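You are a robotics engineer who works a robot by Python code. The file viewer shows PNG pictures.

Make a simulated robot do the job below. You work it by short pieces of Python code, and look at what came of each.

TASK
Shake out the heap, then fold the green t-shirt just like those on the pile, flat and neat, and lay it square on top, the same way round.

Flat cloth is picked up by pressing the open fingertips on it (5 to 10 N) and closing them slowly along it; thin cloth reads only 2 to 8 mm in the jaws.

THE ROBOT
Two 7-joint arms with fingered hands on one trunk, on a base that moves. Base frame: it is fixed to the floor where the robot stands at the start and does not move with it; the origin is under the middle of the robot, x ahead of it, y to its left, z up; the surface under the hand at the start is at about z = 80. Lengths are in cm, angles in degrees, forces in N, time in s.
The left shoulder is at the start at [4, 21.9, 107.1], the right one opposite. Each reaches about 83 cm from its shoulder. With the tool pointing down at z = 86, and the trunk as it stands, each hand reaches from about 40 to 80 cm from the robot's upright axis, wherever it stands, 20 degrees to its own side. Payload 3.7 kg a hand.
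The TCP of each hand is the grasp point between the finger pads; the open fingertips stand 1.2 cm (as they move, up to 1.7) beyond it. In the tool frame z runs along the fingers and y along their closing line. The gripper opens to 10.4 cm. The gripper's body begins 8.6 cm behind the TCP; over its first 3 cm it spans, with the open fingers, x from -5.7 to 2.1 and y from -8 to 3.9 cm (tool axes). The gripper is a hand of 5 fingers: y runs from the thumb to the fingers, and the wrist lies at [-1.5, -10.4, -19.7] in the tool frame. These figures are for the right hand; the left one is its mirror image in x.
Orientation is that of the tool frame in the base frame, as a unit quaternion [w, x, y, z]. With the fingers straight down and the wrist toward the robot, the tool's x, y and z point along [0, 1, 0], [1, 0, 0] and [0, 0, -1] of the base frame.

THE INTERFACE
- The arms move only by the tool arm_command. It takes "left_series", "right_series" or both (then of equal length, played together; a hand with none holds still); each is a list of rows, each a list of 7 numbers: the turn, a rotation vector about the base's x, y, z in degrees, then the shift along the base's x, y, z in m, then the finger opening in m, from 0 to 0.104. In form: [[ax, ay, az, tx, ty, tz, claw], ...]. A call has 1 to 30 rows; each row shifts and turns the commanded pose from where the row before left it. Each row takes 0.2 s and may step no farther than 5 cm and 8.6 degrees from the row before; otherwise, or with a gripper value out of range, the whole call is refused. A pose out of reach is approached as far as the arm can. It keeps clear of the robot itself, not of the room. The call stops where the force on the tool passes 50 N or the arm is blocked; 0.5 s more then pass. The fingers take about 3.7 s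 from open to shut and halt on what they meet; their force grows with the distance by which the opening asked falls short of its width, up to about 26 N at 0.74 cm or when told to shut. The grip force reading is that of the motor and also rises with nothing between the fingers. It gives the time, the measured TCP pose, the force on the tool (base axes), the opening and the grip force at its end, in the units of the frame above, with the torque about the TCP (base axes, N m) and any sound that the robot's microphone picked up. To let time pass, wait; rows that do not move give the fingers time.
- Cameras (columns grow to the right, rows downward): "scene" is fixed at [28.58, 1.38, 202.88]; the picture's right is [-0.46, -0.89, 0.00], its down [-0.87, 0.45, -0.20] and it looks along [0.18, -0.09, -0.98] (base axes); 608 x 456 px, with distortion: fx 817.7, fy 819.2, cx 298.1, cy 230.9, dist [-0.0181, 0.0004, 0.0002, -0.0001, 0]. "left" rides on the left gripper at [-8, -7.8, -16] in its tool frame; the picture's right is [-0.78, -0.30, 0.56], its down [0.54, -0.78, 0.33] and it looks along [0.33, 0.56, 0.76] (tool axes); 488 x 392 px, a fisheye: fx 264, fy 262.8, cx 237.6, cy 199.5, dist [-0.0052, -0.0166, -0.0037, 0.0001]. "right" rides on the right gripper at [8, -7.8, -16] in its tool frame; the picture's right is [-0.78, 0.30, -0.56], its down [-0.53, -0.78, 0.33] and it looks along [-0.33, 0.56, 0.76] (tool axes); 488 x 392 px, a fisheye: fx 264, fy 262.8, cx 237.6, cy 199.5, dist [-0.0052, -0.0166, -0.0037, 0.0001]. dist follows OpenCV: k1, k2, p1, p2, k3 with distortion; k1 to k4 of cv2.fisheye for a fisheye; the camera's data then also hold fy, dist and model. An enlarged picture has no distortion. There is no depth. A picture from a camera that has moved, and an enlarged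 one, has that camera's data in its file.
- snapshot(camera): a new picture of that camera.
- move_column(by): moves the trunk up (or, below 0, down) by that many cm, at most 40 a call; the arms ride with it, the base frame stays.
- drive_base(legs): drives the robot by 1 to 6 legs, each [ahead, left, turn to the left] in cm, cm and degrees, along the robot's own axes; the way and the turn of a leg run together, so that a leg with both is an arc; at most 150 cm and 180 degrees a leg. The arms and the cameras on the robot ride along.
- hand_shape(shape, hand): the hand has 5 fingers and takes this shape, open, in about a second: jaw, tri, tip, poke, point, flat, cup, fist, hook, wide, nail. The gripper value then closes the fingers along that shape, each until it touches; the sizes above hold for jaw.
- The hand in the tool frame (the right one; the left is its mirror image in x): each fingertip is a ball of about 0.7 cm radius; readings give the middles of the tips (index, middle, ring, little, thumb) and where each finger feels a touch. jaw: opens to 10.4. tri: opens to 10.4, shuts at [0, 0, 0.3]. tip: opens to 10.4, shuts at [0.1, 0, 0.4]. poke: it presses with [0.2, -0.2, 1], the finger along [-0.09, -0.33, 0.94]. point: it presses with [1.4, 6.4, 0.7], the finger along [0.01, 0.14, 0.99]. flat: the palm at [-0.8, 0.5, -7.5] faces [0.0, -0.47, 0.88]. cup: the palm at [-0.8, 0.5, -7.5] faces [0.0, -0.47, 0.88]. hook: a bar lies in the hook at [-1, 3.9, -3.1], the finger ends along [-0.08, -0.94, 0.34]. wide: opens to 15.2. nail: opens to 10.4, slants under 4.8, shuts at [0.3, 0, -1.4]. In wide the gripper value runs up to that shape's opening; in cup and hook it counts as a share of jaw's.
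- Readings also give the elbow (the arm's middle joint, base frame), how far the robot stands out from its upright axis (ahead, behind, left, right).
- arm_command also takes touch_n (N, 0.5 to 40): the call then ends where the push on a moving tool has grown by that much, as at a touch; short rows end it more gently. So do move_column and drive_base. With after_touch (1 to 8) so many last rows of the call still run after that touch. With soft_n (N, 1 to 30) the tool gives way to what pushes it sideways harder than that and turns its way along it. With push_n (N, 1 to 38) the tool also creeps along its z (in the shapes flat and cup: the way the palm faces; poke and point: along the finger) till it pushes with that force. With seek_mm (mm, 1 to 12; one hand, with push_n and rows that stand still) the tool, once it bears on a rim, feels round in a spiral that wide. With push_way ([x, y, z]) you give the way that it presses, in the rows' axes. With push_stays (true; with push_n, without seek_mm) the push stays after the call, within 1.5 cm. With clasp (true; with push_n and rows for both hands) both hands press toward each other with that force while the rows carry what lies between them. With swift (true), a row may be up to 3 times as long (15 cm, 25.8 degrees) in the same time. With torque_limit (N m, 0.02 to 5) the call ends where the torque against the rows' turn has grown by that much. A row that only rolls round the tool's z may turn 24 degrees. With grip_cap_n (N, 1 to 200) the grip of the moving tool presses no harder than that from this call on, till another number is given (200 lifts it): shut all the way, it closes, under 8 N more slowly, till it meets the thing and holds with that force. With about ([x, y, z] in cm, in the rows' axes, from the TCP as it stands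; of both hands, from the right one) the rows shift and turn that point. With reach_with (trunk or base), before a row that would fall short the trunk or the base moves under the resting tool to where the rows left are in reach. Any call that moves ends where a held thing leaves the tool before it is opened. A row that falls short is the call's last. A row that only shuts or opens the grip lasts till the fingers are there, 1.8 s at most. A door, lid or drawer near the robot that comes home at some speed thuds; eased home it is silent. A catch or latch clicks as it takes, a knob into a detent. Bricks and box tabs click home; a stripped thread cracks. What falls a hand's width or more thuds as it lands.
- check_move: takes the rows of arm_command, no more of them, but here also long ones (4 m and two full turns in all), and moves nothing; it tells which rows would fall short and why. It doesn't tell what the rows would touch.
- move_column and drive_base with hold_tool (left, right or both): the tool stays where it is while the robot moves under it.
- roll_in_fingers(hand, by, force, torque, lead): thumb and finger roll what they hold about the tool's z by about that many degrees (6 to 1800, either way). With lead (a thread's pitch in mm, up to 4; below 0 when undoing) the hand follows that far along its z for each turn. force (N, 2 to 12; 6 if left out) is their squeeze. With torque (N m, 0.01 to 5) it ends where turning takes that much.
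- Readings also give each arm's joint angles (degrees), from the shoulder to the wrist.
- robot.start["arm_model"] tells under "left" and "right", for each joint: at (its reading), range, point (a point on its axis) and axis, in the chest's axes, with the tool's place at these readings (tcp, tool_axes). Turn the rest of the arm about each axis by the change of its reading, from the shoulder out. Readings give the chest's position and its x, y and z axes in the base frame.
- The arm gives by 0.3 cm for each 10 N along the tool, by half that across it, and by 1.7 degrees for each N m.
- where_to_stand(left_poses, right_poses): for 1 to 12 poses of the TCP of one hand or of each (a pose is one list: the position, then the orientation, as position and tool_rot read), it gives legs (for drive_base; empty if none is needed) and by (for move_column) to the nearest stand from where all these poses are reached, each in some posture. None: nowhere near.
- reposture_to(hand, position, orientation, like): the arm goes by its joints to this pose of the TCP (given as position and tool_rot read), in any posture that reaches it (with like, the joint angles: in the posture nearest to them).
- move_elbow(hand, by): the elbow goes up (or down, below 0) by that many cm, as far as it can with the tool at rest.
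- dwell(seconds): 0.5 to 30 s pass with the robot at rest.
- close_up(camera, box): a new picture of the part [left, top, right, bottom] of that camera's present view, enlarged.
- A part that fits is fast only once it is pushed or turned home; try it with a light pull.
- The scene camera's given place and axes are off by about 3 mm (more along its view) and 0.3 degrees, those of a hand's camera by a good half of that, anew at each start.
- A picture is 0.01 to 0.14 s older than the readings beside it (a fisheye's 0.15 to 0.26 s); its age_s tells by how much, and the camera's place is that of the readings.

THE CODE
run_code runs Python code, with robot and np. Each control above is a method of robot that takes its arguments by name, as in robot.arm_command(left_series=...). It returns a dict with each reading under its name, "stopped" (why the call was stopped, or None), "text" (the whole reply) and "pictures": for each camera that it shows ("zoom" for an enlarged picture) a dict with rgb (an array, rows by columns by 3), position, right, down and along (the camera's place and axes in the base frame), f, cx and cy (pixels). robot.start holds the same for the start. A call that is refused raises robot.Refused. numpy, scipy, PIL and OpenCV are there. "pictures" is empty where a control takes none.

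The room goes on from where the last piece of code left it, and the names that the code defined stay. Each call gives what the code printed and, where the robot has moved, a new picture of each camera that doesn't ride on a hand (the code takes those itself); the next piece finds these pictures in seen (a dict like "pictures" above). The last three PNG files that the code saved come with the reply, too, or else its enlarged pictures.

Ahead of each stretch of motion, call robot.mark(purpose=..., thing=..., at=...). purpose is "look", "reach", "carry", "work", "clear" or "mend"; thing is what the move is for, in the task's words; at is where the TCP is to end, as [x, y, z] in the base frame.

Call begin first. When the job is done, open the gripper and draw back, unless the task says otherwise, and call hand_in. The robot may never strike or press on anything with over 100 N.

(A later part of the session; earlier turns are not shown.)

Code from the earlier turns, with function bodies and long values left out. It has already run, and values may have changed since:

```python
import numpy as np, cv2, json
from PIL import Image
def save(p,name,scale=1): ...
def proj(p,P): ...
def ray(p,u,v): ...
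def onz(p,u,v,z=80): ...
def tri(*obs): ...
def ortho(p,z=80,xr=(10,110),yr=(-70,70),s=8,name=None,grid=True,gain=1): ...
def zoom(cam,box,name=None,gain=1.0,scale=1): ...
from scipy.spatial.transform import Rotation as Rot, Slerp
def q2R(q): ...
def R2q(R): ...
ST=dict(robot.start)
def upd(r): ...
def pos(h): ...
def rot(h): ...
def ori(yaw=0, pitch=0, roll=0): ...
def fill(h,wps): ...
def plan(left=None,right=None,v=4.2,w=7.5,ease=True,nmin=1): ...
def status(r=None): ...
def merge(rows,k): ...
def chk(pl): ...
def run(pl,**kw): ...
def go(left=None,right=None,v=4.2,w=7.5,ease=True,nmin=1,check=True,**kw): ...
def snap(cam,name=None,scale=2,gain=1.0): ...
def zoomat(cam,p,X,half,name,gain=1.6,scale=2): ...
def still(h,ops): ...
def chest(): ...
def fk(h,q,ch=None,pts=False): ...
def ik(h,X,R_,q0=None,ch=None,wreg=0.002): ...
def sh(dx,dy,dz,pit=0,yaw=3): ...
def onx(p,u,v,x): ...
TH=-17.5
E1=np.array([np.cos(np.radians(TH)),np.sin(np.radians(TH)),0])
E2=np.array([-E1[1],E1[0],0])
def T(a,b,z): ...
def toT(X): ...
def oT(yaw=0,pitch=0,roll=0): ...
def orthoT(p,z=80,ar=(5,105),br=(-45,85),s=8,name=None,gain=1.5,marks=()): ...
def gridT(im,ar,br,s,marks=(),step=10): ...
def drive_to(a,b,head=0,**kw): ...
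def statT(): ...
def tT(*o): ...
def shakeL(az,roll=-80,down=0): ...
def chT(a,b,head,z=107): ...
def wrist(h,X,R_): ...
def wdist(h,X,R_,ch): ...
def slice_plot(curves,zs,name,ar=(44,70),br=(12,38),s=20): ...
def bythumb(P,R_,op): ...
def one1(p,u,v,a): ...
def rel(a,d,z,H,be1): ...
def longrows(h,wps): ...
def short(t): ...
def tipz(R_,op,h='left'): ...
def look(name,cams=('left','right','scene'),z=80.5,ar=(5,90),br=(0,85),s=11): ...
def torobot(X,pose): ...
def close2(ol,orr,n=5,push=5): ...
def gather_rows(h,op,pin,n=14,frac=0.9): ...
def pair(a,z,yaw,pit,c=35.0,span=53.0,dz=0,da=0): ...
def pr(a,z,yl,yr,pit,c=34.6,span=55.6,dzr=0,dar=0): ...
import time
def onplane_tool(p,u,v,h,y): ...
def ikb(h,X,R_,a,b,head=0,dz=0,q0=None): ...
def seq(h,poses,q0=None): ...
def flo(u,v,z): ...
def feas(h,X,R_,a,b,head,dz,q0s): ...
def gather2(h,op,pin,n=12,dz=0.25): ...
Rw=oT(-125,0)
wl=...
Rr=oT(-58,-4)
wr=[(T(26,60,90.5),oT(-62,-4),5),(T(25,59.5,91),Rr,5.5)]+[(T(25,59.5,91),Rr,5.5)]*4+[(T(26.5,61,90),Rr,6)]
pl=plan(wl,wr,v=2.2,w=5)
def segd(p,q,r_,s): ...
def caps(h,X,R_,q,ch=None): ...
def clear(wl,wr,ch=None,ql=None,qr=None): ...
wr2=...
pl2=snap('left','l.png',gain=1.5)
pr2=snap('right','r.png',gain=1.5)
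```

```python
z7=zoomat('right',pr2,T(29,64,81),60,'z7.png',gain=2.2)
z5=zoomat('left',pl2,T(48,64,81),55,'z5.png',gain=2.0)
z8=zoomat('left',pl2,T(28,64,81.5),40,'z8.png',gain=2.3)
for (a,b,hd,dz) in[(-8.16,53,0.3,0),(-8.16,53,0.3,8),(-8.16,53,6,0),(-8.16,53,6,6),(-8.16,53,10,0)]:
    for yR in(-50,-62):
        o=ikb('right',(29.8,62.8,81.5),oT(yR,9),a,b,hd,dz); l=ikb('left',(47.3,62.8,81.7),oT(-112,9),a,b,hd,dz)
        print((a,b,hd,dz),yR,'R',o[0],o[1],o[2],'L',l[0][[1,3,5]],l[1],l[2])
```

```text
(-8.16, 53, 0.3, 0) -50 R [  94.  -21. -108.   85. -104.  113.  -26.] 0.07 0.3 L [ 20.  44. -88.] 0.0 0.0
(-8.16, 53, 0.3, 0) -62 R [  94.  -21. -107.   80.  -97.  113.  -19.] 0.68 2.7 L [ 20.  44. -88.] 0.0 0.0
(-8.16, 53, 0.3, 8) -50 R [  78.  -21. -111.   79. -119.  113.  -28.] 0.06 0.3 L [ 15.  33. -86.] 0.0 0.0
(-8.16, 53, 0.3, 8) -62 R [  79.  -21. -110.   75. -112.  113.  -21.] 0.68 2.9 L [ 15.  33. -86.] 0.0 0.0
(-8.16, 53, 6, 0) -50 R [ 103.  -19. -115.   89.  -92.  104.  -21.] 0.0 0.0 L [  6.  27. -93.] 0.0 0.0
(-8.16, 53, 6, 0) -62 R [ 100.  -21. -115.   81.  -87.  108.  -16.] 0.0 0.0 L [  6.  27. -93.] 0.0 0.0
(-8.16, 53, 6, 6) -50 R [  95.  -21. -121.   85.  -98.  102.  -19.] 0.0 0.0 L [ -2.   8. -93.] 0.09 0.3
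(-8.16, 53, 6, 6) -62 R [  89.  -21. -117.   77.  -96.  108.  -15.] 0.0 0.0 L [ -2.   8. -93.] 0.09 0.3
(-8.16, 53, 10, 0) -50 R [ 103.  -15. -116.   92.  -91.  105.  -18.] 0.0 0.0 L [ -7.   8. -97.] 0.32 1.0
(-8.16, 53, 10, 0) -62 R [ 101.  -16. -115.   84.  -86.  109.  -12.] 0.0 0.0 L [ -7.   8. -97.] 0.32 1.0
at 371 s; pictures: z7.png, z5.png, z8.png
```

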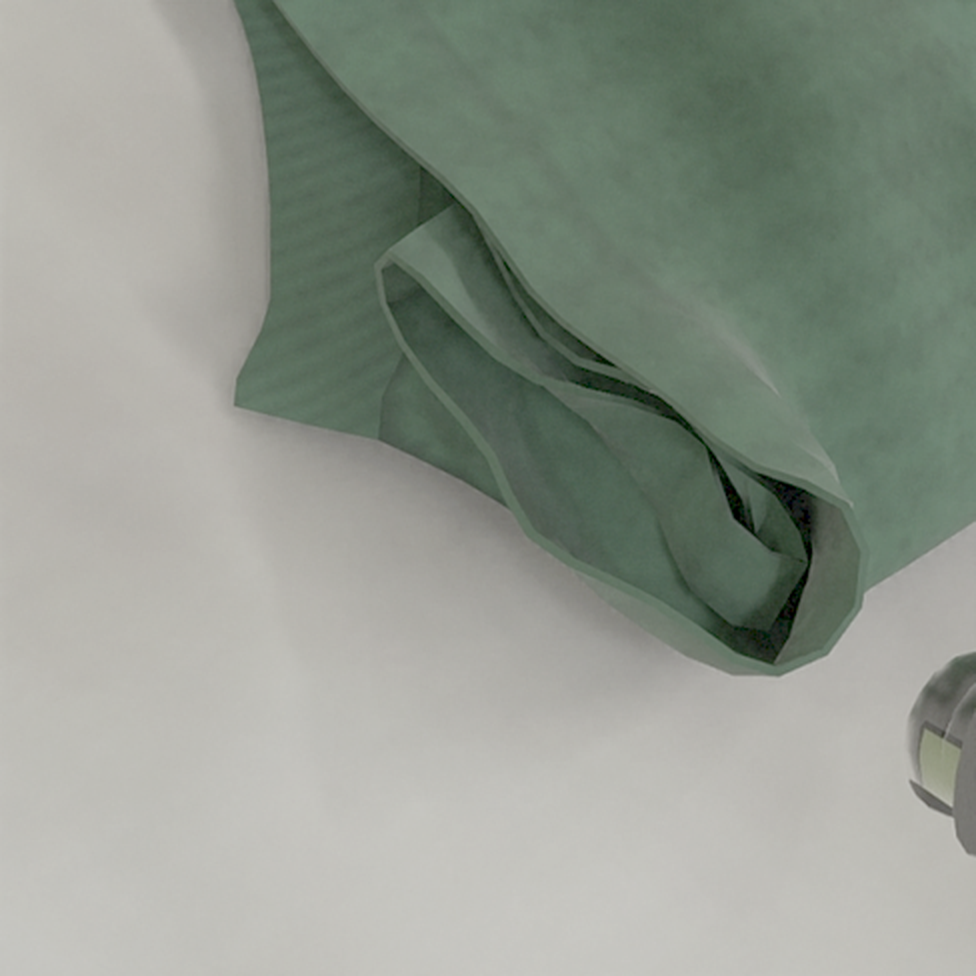

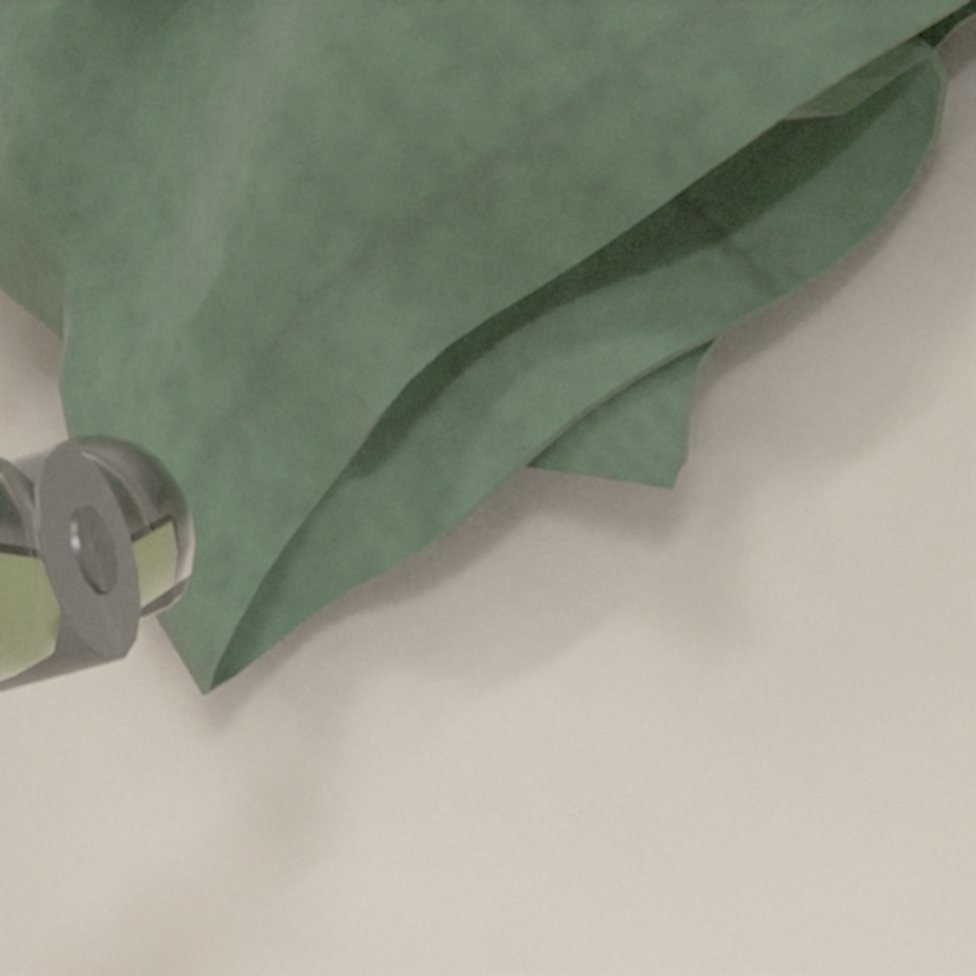

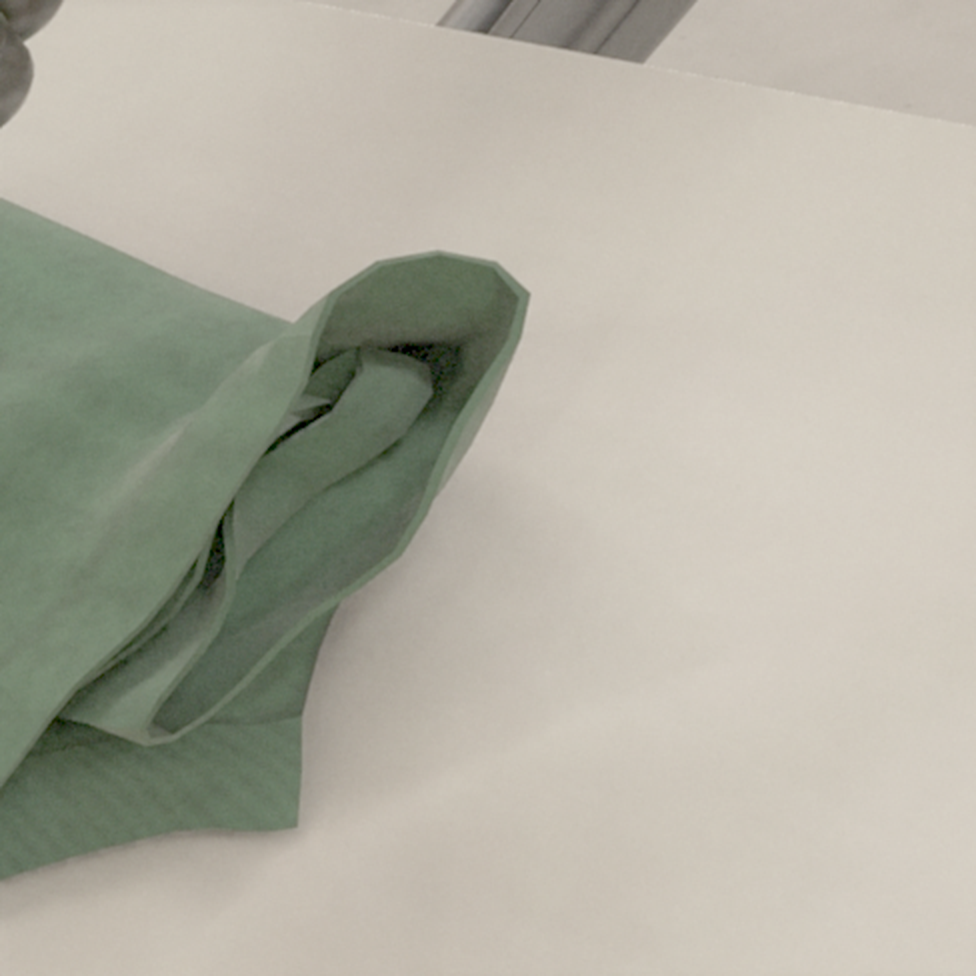

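```python
for u,v in[(236,405),(380,440),(508,510)]: print('R',[toT(onz(z7,u/2,v/2,z)).round(1).tolist() for z in(80.3,80.9)])
for u,v in[(673,487),(525,466),(207,693)]: print('L',[toT(onz(z5,u/2,v/2,z)).round(1).tolist() for z in(80.6,81.3)])
print('near hem top',tT((z7,862,560),(z8,438,252)),'flap low edge',tT((z7,530,535),(z8,400,555)))
op=5.6
RR=oT(-54,9); RL=oT(-114,9)
nR=np.array([np.cos(np.radians(-54)),np.sin(np.radians(-54))]); nL=np.array([np.cos(np.radians(-114)),np.sin(np.radians(-114))])
tR=np.array([28.9,64.6])-1.3*nR; tL=np.array([47.6,65.3])-1.3*nL
XR=bythumb((tR[0],tR[1],81.2),RR,op); XL=bythumb((tL[0],tL[1],81.5),RL,op); print(toT(XR),toT(XL))
eR=XR+2.5*(nR[0]*E1+nR[1]*E2); eL=XL+2.5*(nL[0]*E1+nL[1]*E2)
wl=[(XL+np.array([0,0,4]),RL,op),(XL,RL,op),(eL,RL,0)]; wr=[(XR+np.array([0,0,4]),RR,op),(XR,RR,op),(eR,RR,0)]
clear(wl,wr)
print(robot.check_move(left_series=longrows('left',wl),right_series=longrows('right',wr))['text'])
```

```text
R [[31.6, 67.3, 80.3], [31.5, 67.4, 80.9]]
R [[30.2, 66.0, 80.3], [30.2, 66.1, 80.9]]
R [[28.4, 65.0, 80.3], [28.5, 65.1, 80.9]]
L [[46.0, 66.3, 80.6], [45.9, 66.4, 81.3]]
L [[47.4, 65.1, 80.6], [47.2, 65.2, 81.3]]
L [[52.8, 65.0, 80.6], [52.5, 65.2, 81.3]]
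near hem top (array([25.82, 62.54, 85.36]), array([0.15, 0.15])) flap low edge (array([28.14, 65.  , 82.31]), array([0.35, 0.35]))
[30.14 62.89 82.04] [46.74 63.37 82.34]
[47. 63. 86.] [30. 63. 86.] 0.0 0.21 [(np.float64(0.8), 'upper', 'fore'), (np.float64(0.9), 'upper', 'palm')] qL [ 22.  47. -92.] qR [-21.  84. 113.]
[47. 63. 82.] [30. 63. 82.] 0.0 0.28 [(np.float64(1.0), 'upper', 'fore'), (np.float64(1.1), 'upper', 'palm')] qL [ 21.  45. -90.] qR [-21.  83. 113.]
[46. 61. 82.] [32. 61. 82.] 0.0 0.0 [(np.float64(2.0), 'fore', 'cam'), (np.float64(2.9), 'upper', 'fore')] qL [ 21.  50. -87.] qR [-18.  84. 113.]
every row is in reach
left fingertips at the last pose, as now bent (base frame): [[59.0, 42.1, 82.5], [60.3, 41.0, 82.5], [61.5, 40.0, 82.9], [62.6, 38.9, 84.1], [64.4, 47.3, 81.4]]
right fingertips at the last pose, as now bent (base frame): [[50.2, 45.3, 82.2], [48.6, 44.7, 82.2], [47.1, 44.2, 82.6], [45.5, 43.6, 83.8], [47.3, 52.0, 81.2]]
at 371 s; pictures: scene
```

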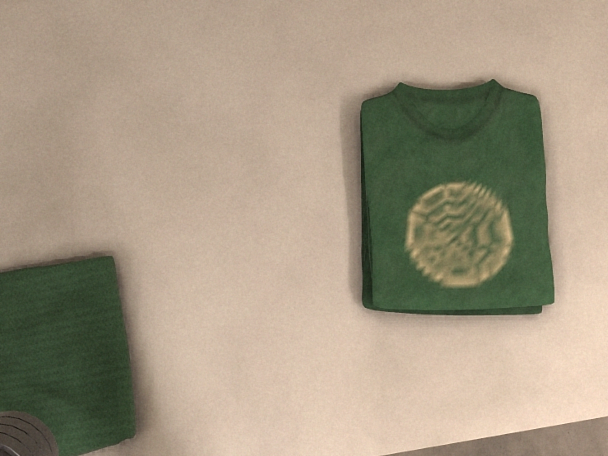

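```python
op=5.6
yR,yL=-51,-110
RR=oT(yR,8.5); RL=oT(yL,8.5)
nR=np.array([np.cos(np.radians(yR)),np.sin(np.radians(yR))]); nL=np.array([np.cos(np.radians(yL)),np.sin(np.radians(yL))])
tR=np.array([28.4,65.0])-1.25*nR; tL=np.array([48.3,65.1])-1.15*nL
XR=bythumb((tR[0],tR[1],81.2),RR,op); XL=bythumb((tL[0],tL[1],81.5),RL,op); print(toT(XR),toT(XL))
wl=[(XL+np.array([0,0,4.5])+0.4*E2,RL,op),(XL,RL,op)]; wr=[(XR+np.array([0,0,5])+0.3*E2-0.3*E1,oT(yR,6),op),(XR,RR,op)]
robot.mark(purpose='reach',thing='shoulders of the folded green t-shirt',at=XL.round(1).tolist())
r=go(left=wl,right=wr,v=1.6,w=4)
statT(); print([l for l in r['text'].split('\n') if 'reach' in l])
for h in('left','right'): print([toT(pos(h)+rot(h).apply(t)).round(1).tolist() for t in ST[h+'_fingertips']])
pl2=snap('left'); z5=zoomat('left',pl2,pos('left')-np.array([0,0,1.0]),75,'z5.png',gain=1.9)
pr2=snap('right'); z7=zoomat('right',pr2,pos('right')-np.array([0,0,1.0]),75,'z7.png',gain=2.2)
```

```text
[29.76 63.32 82.01] [47.52 62.97 82.31]
rows=9 wall=24.7
t 373.4 stopped None base [-8.16 53.01] 0.3 chest z 107.1
  left [47.48 62.97 82.23] F [-0.4  0.4  0.5] op 5.67 g 0.1 q [78.8, 21.5, -78.2, 46.2, 122.9, -86.4, -88.7]
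  right [29.79 63.27 82.03] F [-0.4 -0.2  0. ] op 5.58 g 0.1 q [92.8, -21.1, -105.1, 83.6, -105.0, 115.1, -26.8]
[]
[[45.7, 59.9, 82.3], [47.2, 59.2, 82.4], [48.8, 58.7, 82.8], [50.2, 58.2, 84.0], [48.6, 66.3, 81.4]]
[[32.5, 60.9, 82.1], [31.1, 59.9, 82.2], [29.9, 58.7, 82.5], [28.8, 57.8, 83.7], [27.6, 66.0, 81.3]]
at 375 s; pictures: scene, z5.png, z7.png
```

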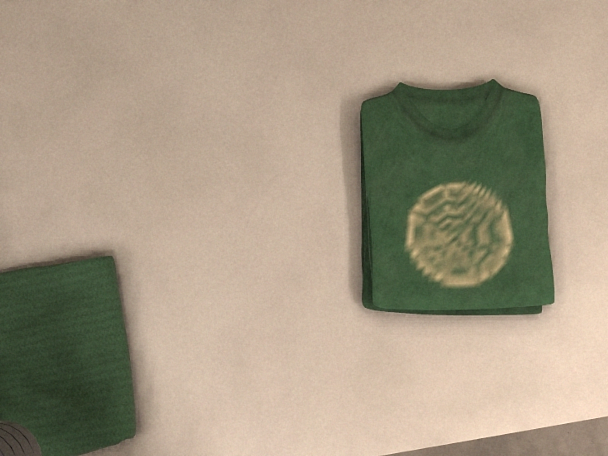

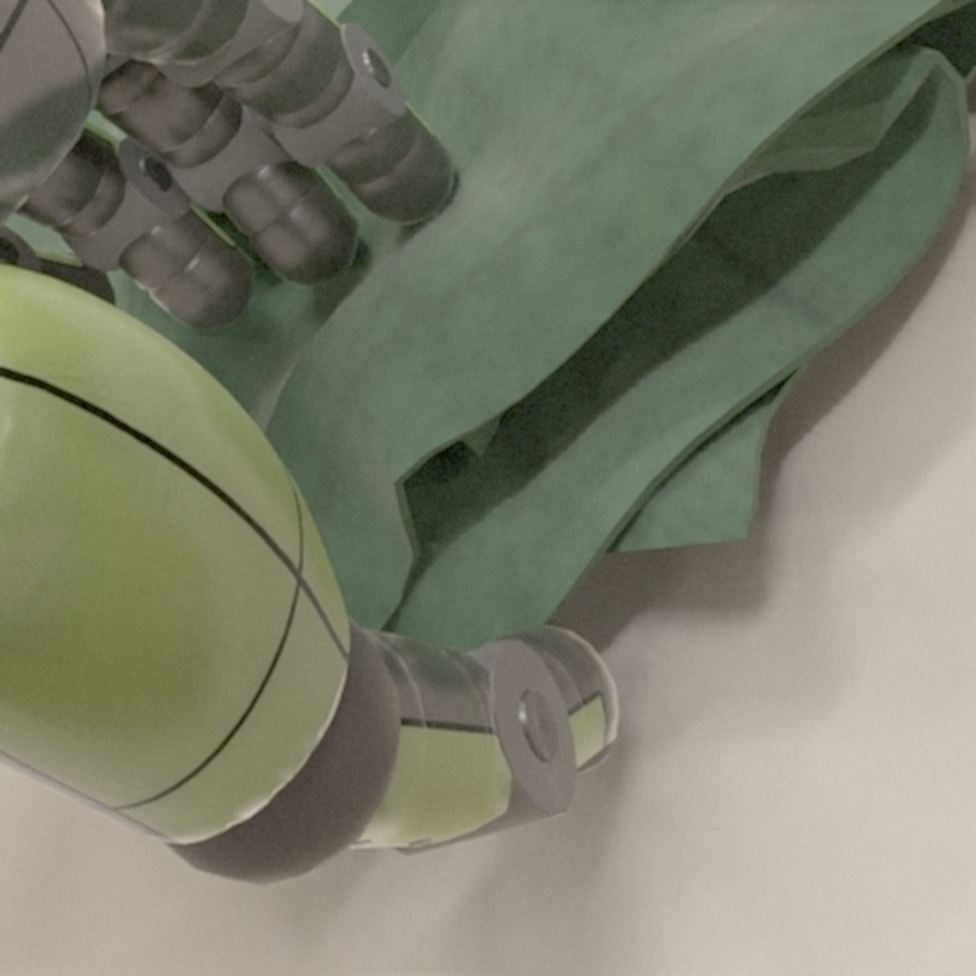

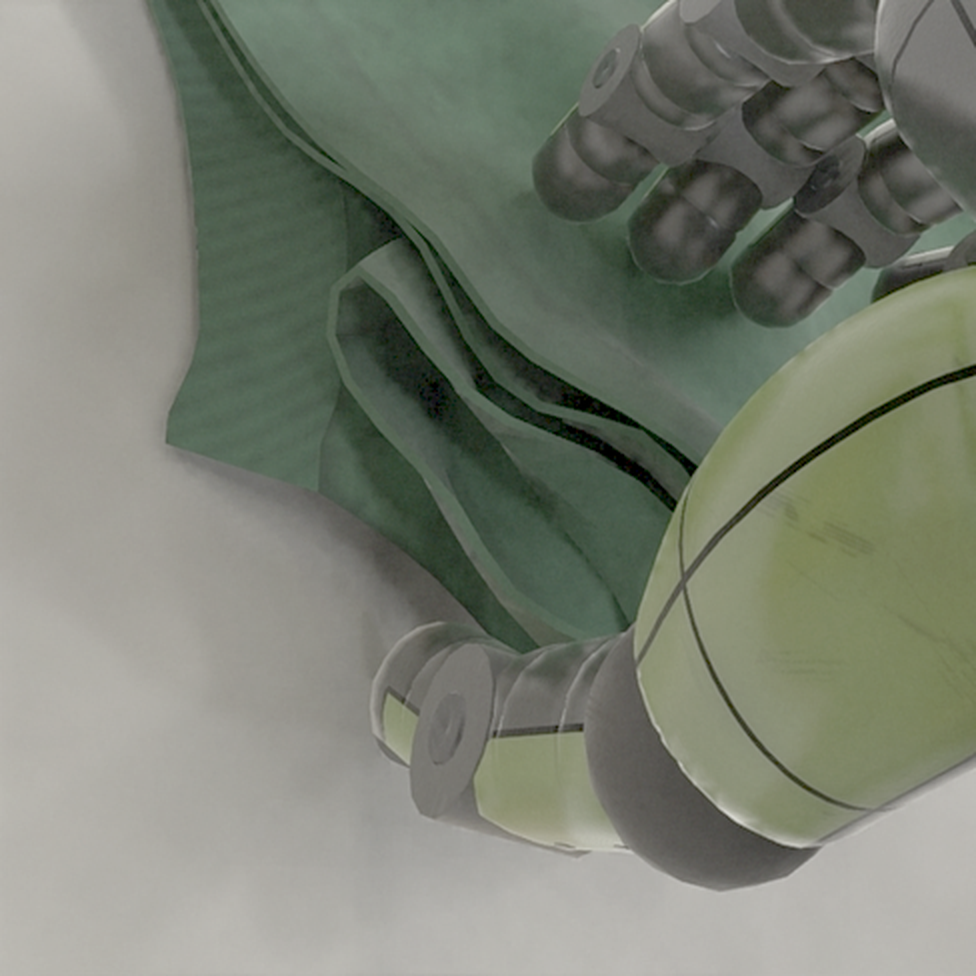

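```python
robot.mark(purpose='reach',thing='shoulders of the folded green t-shirt',at=T(46.6,60.6,81.8).round(1).tolist())
pl={}
for h,n_ in(('left',nL),('right',nR)):
    d=(n_[0]*E1+n_[1]*E2)*0.0005
    pl[h]=[[0,0,0,float(d[0]),float(d[1]),-0.0015,op/100]]*2+[[0,0,0,0,0,0,op/100]]*3+gather2(h,op,'fingers',n=13,dz=0.15)
r=run(pl,push_n=2.5); statT(); print(ST['left_fingertips'],ST['right_fingertips'])
print([l for l in r['text'].split('\n') if 'reach' in l or 'touch' in l])
pl2=snap('left'); z5=zoomat('left',pl2,pos('left'),70,'z5.png',gain=1.9)
pr2=snap('right'); z7=zoomat('right',pr2,pos('right'),70,'z7.png',gain=2.2)
```

```text
rows=20 wall=195.1
t 379.8 stopped None base [-8.16 53.01] 0.3 chest z 107.1
  left [46.59 60.58 81.91] F [-0.   1.5  2.8] op 1.12 g 26.3 q [77.7, 20.9, -77.6, 50.3, 121.8, -83.5, -85.3]
  right [31.46 61.17 81.42] F [-0.3  0.2  3.3] op 1.01 g 26.0 q [93.0, -17.4, -106.7, 85.9, -106.1, 113.2, -28.1]
[[-0.71, 1.4, 0.39], [1.11, 1.32, 0.24], [2.78, 0.94, -0.03], [4.28, 1.02, -1.19], [-0.16, -0.41, -0.04]] [[0.67, 1.24, 0.44], [-1.18, 1.34, 0.37], [-2.79, 0.87, 0.08], [-4.32, 0.96, -1.19], [0.18, -0.32, -0.04]]
[]
at 382 s; pictures: scene, z5.png, z7.png
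```

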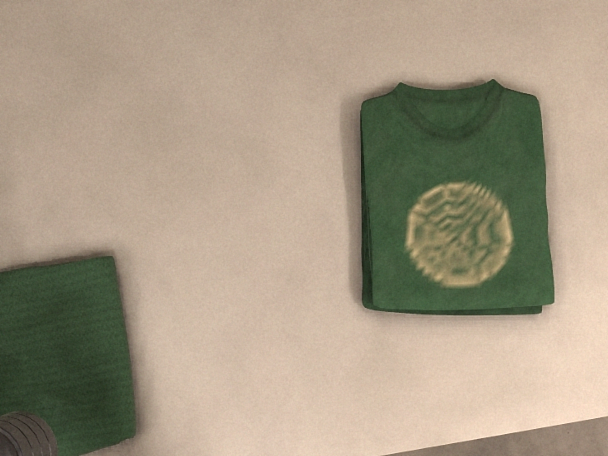

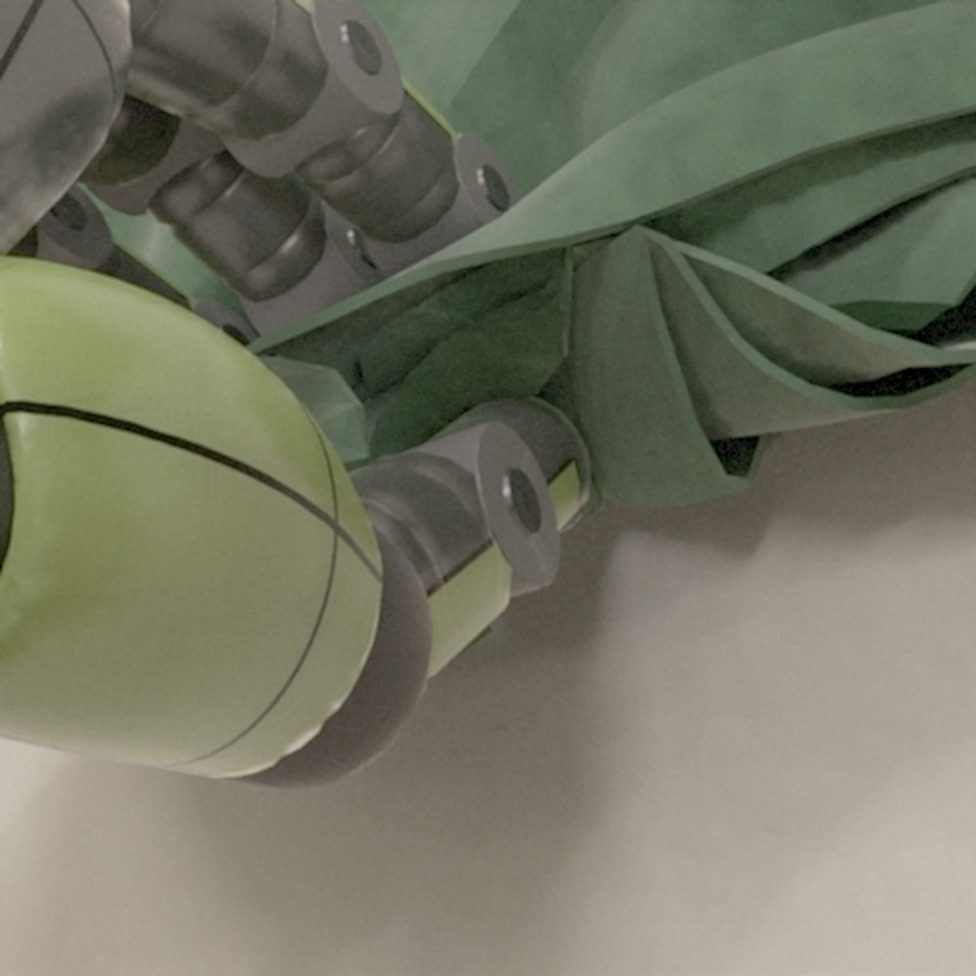

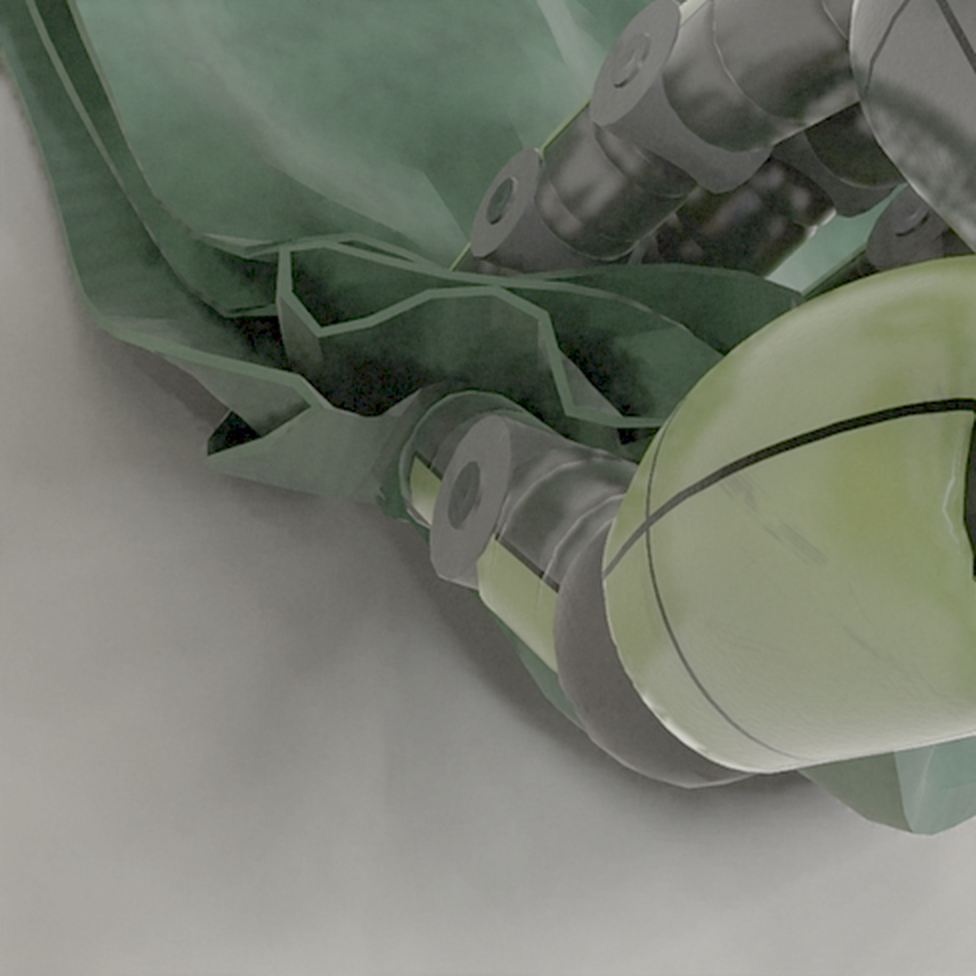

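```python
robot.mark(purpose='carry',thing='folded green t-shirt',at=T(47.2,59.5,88).round(1).tolist())
r=go(left=[(T(46.8,60.5,84.5),oT(-108,7),0),(T(47.2,59.5,88),oT(-105,4),0)],right=[(T(31.2,61,84.1),oT(-53,6),0),(T(30.8,59.8,87.6),oT(-57,3),0)],v=1.2,w=3)
statT(); print(ST['left_fingertips'],ST['right_fingertips'])
pl2=snap('left','l.png',gain=1.7); pr2=snap('right','r.png',gain=1.8)
z5=zoomat('left',pl2,pos('left'),70,None,gain=1.9)
z7=zoomat('right',pr2,pos('right'),70,None,gain=2.2)
def g(p,gain): return np.clip(255*(np.asarray(p['rgb'])/255.)**(1/gain),0,255).astype(np.uint8)
Image.fromarray(np.hstack([g(z5,1.9),g(z7,2.2)])).resize((1464,732),Image.LANCZOS).save('z.png')
```

```text
rows=8 wall=89.7
t 384.4 stopped None base [-8.16 53.01] 0.3 chest z 107.29
  left [47.21 59.45 87.86] F [-0.4 -0.  -0.2] op 0.75 g 26.4 q [83.9, 21.9, -77.3, 57.3, 118.0, -81.7, -72.0]
  right [30.81 59.81 87.59] F [ 0.3 -0.  -0.2] op 0.69 g 26.3 q [100.0, -12.4, -99.6, 89.7, -96.0, 115.6, -24.7]
[[-0.71, 1.4, 0.39], [1.15, 1.32, 0.34], [2.79, 0.73, 0.02], [4.19, 0.94, -1.18], [-0.11, -0.44, 0.06]] [[0.7, 1.29, 0.38], [-1.11, 1.33, 0.41], [-2.8, 0.82, 0.03], [-4.17, 0.83, -1.21], [0.25, -0.31, 0.09]]
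at 385 s; pictures: scene, l.png, r.png, z.png
```

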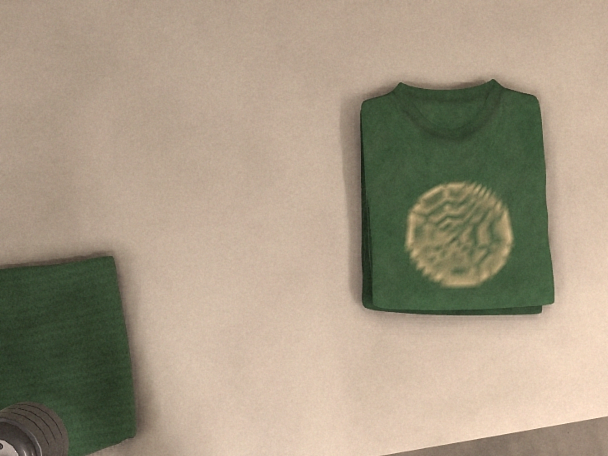

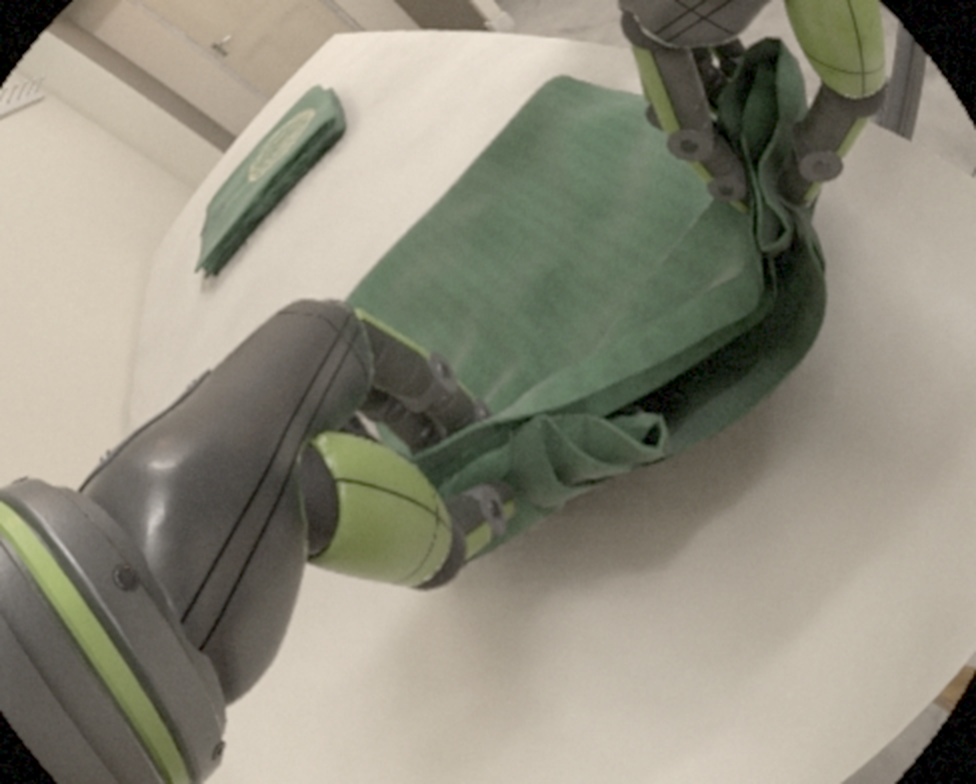

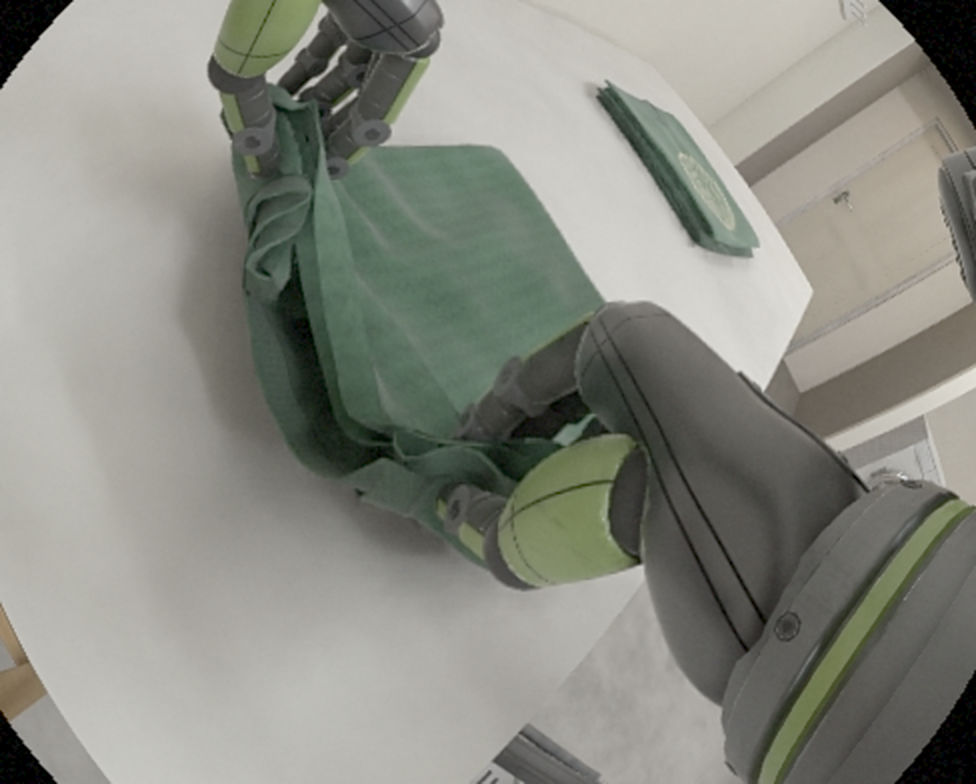

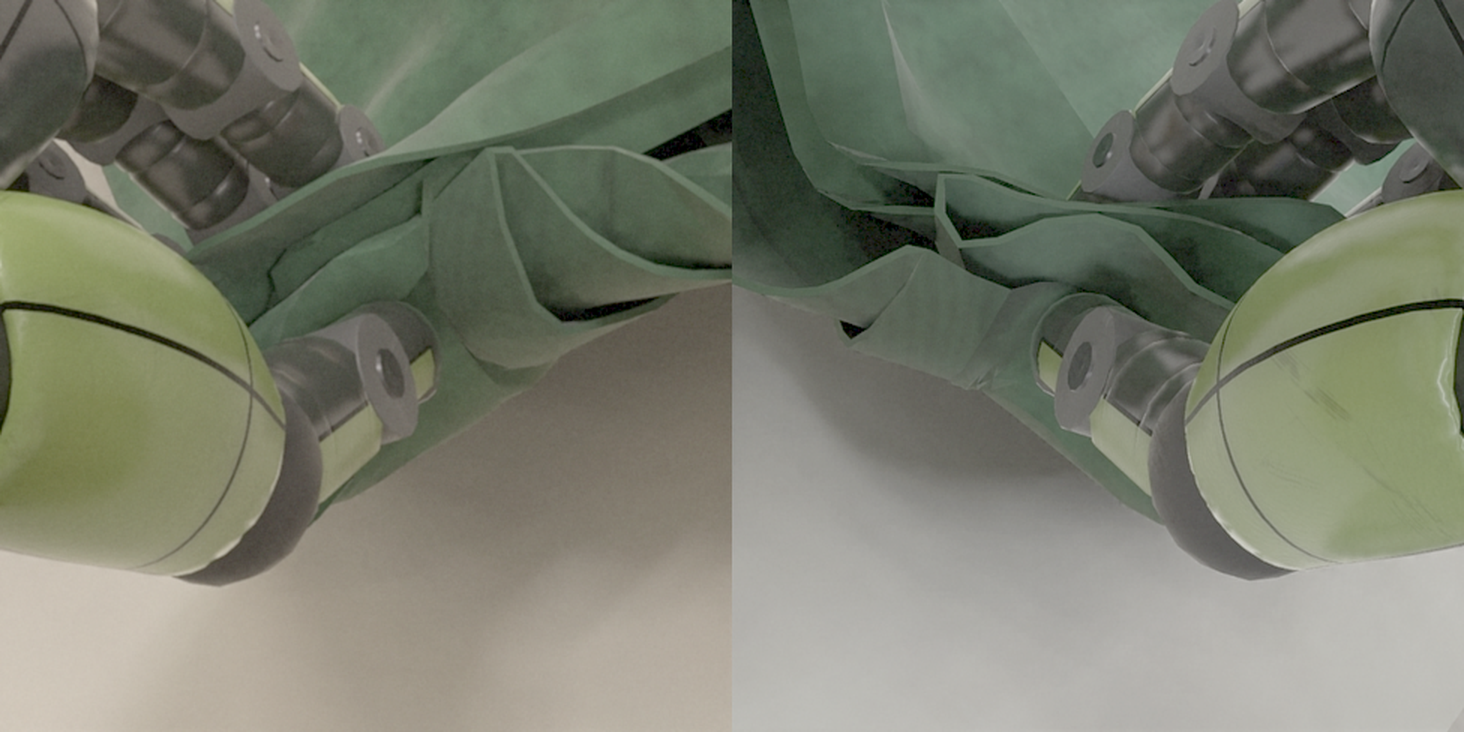

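```python
wl=[(T(47.4,52,96),oT(-102,0),0),(T(47.4,43,104.5),oT(-100,-3),0)]
wr=[(T(30.4,52.1,95.8),oT(-62,-1),0),(T(30.3,43,104.3),oT(-66,-3),0)]
clear(wl,wr)
robot.mark(purpose='carry',thing='folded green t-shirt',at=T(47.4,43,120).round(1).tolist())
r=go(left=wl,right=wr,v=2.2,w=4); statT()
if not r['stopped']:
    pl2=snap('left','l0.png',gain=1.7)
    print(ST['trunk travel left (down, up)'])
```

```text
[47. 52. 96.] [30. 52. 96.] 0.0 0.0 [(np.float64(3.4), 'fore', 'cam'), (np.float64(3.8), 'cam', 'cam')] qL [ 10.  50. -84.] qR [  4. 103. 113.]
[ 47.  43. 104.] [ 30.  43. 104.] 0.21 0.0 [(np.float64(-0.8), 'fore', 'cam'), (np.float64(2.5), 'cam', 'cam')] qL [-19.   8. -94.] qR [ 20. 108. 113.]
left hand would fall short: row 13 (row 13: joint 4 at its end (1 is at the shoulder); short by 0.8 cm and 0.0 degrees; the last pose is in reach with the trunk moved by 5.0 cm; with reach_with the robot looks for a place from which the rows are in reach)
left fingertips at the last pose, as now bent (base frame): [[56.9, 25.9, 104.0], [58.5, 25.1, 104.0], [60.1, 24.8, 104.4], [61.4, 24.0, 105.7], [58.1, 27.2, 104.4]]
right fingertips at the last pose, as now bent (base frame): [[42.7, 30.7, 103.8], [40.9, 30.5, 103.8], [39.1, 30.8, 104.1], [37.7, 30.5, 105.4], [42.0, 32.2, 104.1]]
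Traceback (most recent call last):
  File "code149", line 5, in <module>
    r=go(left=wl,right=wr,v=2.2,w=4); statT()
  File "code6", line 73, in go
    if 'every row is in reach' not in t: print(t); raise Exception('not in reach')
                                                   ^^^^^^^^^^^^^^^^^^^^^^^^^^^^^^^
Exception: not in reach
at 385 s; pictures: scene
```

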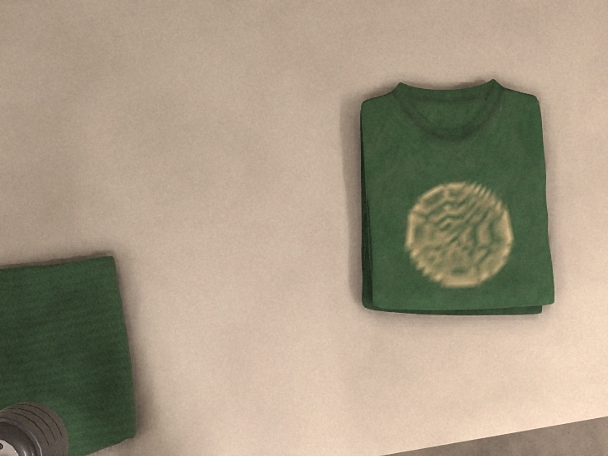

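```python
wl=[(T(47.3,53,96),oT(-98,2),0),(T(47.2,46,104.5),oT(-92,2),0)]
wr=[(T(30.4,53.1,95.8),oT(-56,0),0),(T(30.2,46,104.3),oT(-54,-1),0)]
clear(wl,wr)
print(chk(plan(wl,wr,v=2.2,w=4)).split('\n')[0])
def chb(a,b,head,dz):
    c,Cr=chest(); x,y,hh=ST['robot x, y, heading']; Rz=Rot.from_euler('z',head+TH-hh,degrees=True)
    return (Rz.apply(c-np.array([x,y,0]))+T(a,b,0)+np.array([0,0,dz]),Rz.as_matrix()@Cr)
def two(c,az,z,yl,yr,pit,half=8.6):
    d=np.array([np.cos(np.radians(az)),np.sin(np.radians(az))])*half
    return (T(c[0]+d[0],c[1]+d[1],z),oT(az-90+yl,pit),0),(T(c[0]-d[0],c[1]-d[1],z-0.2),oT(az-90+yr,pit),0)
for dz in(15.5,):
    ch=chb(-2.5,-11,-8,dz)
    P=[two((35,-21),-8,120,-2,36,1),two((37,-18),37,120,-8,30,0),two((38,-16.6),82,117,-14,24,0),two((52,-18.6),82,101,-14,24,0),two((66.3,-20.6),82,86.5,-14,20,0)]
    clear([p[0] for p in P],[p[1] for p in P],ch=ch)
ch=chb(-2.5,-11,-8,5); print('dz5')
clear([p[0] for p in P[2:]],[p[1] for p in P[2:]],ch=ch,ql=[95,45,-75,110,70,-85,40],qr=[110,45,-100,100,-95,70,-125])
```

```text
[47. 53. 96.] [30. 53. 96.] 0.0 0.0 [(np.float64(4.3), 'fore', 'cam'), (np.float64(4.4), 'cam', 'cam')] qL [ 14.  55. -80.] qR [  2. 103. 113.]
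[ 47.  46. 104.] [ 30.  46. 104.] 0.0 0.0 [(np.float64(4.0), 'cam', 'cam'), (np.float64(4.8), 'fore', 'cam')] qL [  2.  42. -82.] qR [ 17. 109. 113.]
every row is in reach
[ 44. -22. 120.] [ 26. -20. 120.] 0.0 0.0 [(np.float64(4.7), 'cam', 'cam'), (np.float64(8.3), 'fore', 'cam')] qL [ 17.  77. -75.] qR [ 10. 118. 113.]
[ 44. -13. 120.] [ 30. -23. 120.] 0.0 0.0 [(np.float64(4.0), 'cam', 'cam'), (np.float64(9.2), 'cam', 'palm')] qL [ 37. 103. -70.] qR [ 29. 129. 101.]
[ 39.  -8. 117.] [ 37. -25. 117.] 0.0 0.0 [(np.float64(3.6), 'cam', 'cam'), (np.float64(10.0), 'cam', 'palm')] qL [ 41. 126. -84.] qR [ 45. 125.  76.]
[ 53. -10. 101.] [ 51. -27. 101.] 0.0 0.0 [(np.float64(3.6), 'cam', 'cam'), (np.float64(9.8), 'cam', 'palm')] qL [ 35. 101. -63.] qR [36. 99. 55.]
[ 68. -12.  86.] [ 65. -29.  86.] 0.0 0.0 [(np.float64(2.9), 'cam', 'cam'), (np.float64(9.5), 'cam', 'palm')] qL [ 11.  41. -40.] qR [10. 38. 38.]
dz5
[ 39.  -8. 117.] [ 37. -25. 117.] 0.0 0.0 [(np.float64(3.6), 'cam', 'cam'), (np.float64(9.8), 'cam', 'palm')] qL [  35.  112. -101.] qR [ 41. 112.  81.]
[ 53. -10. 101.] [ 51. -27. 101.] 0.0 0.0 [(np.float64(3.6), 'cam', 'cam'), (np.float64(10.1), 'cam', 'palm')] qL [ 34.  99. -79.] qR [36. 97. 61.]
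[ 68. -12.  86.] [ 65. -29.  86.] 0.0 0.0 [(np.float64(2.9), 'cam', 'cam'), (np.float64(9.1), 'cam', 'palm')] qL [ 16.  53. -54.] qR [15. 51. 45.]
at 385 s; pictures: scene
```

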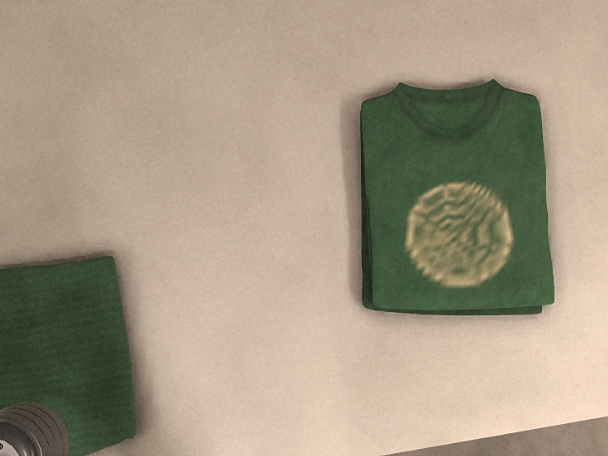

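```python
robot.mark(purpose='carry',thing='folded green t-shirt',at=T(47.2,46,119.5).round(1).tolist())
r=go(left=wl,right=wr,v=2.2,w=4); statT()
if not r['stopped']:
    t0=time.time(); r=robot.move_column(by=15); upd(r); statT(); print(time.time()-t0)
pl2=snap('left','l.png',gain=1.7); pr2=snap('right','r.png',gain=1.8); ps=snap('scene','s.png',gain=1.4)
```

```text
rows=12 wall=136.7
t 388.2 stopped None base [-8.16 53.01] 0.3 chest z 107.19
  left [ 47.12  45.98 104.47] F [-0.1  0.2 -0.1] op 0.7 g 26.6 q [103.3, 2.3, -78.2, 43.4, 119.2, -81.6, -46.9]
  right [ 30.21  45.97 104.29] F [-0.2 -0.1 -0.5] op 0.69 g 26.1 q [140.5, 14.0, -108.7, 109.4, -69.0, 99.9, -44.2]
t 390.8 stopped None base [-8.16 53.01] 0.3 chest z 122.18
  left [ 47.25  46.02 119.49] F [-0.4  0.4 -0.3] op 0.7 g 26.1 q [103.3, 2.5, -78.2, 43.8, 119.2, -81.6, -46.7]
  right [ 30.29  46.   119.18] F [-0.4 -0.4 -0.4] op 0.69 g 26.4 q [140.7, 13.9, -108.8, 109.6, -68.9, 99.7, -44.0]
94.90199089050293
at 392 s; pictures: scene, l.png, r.png, s.png
```

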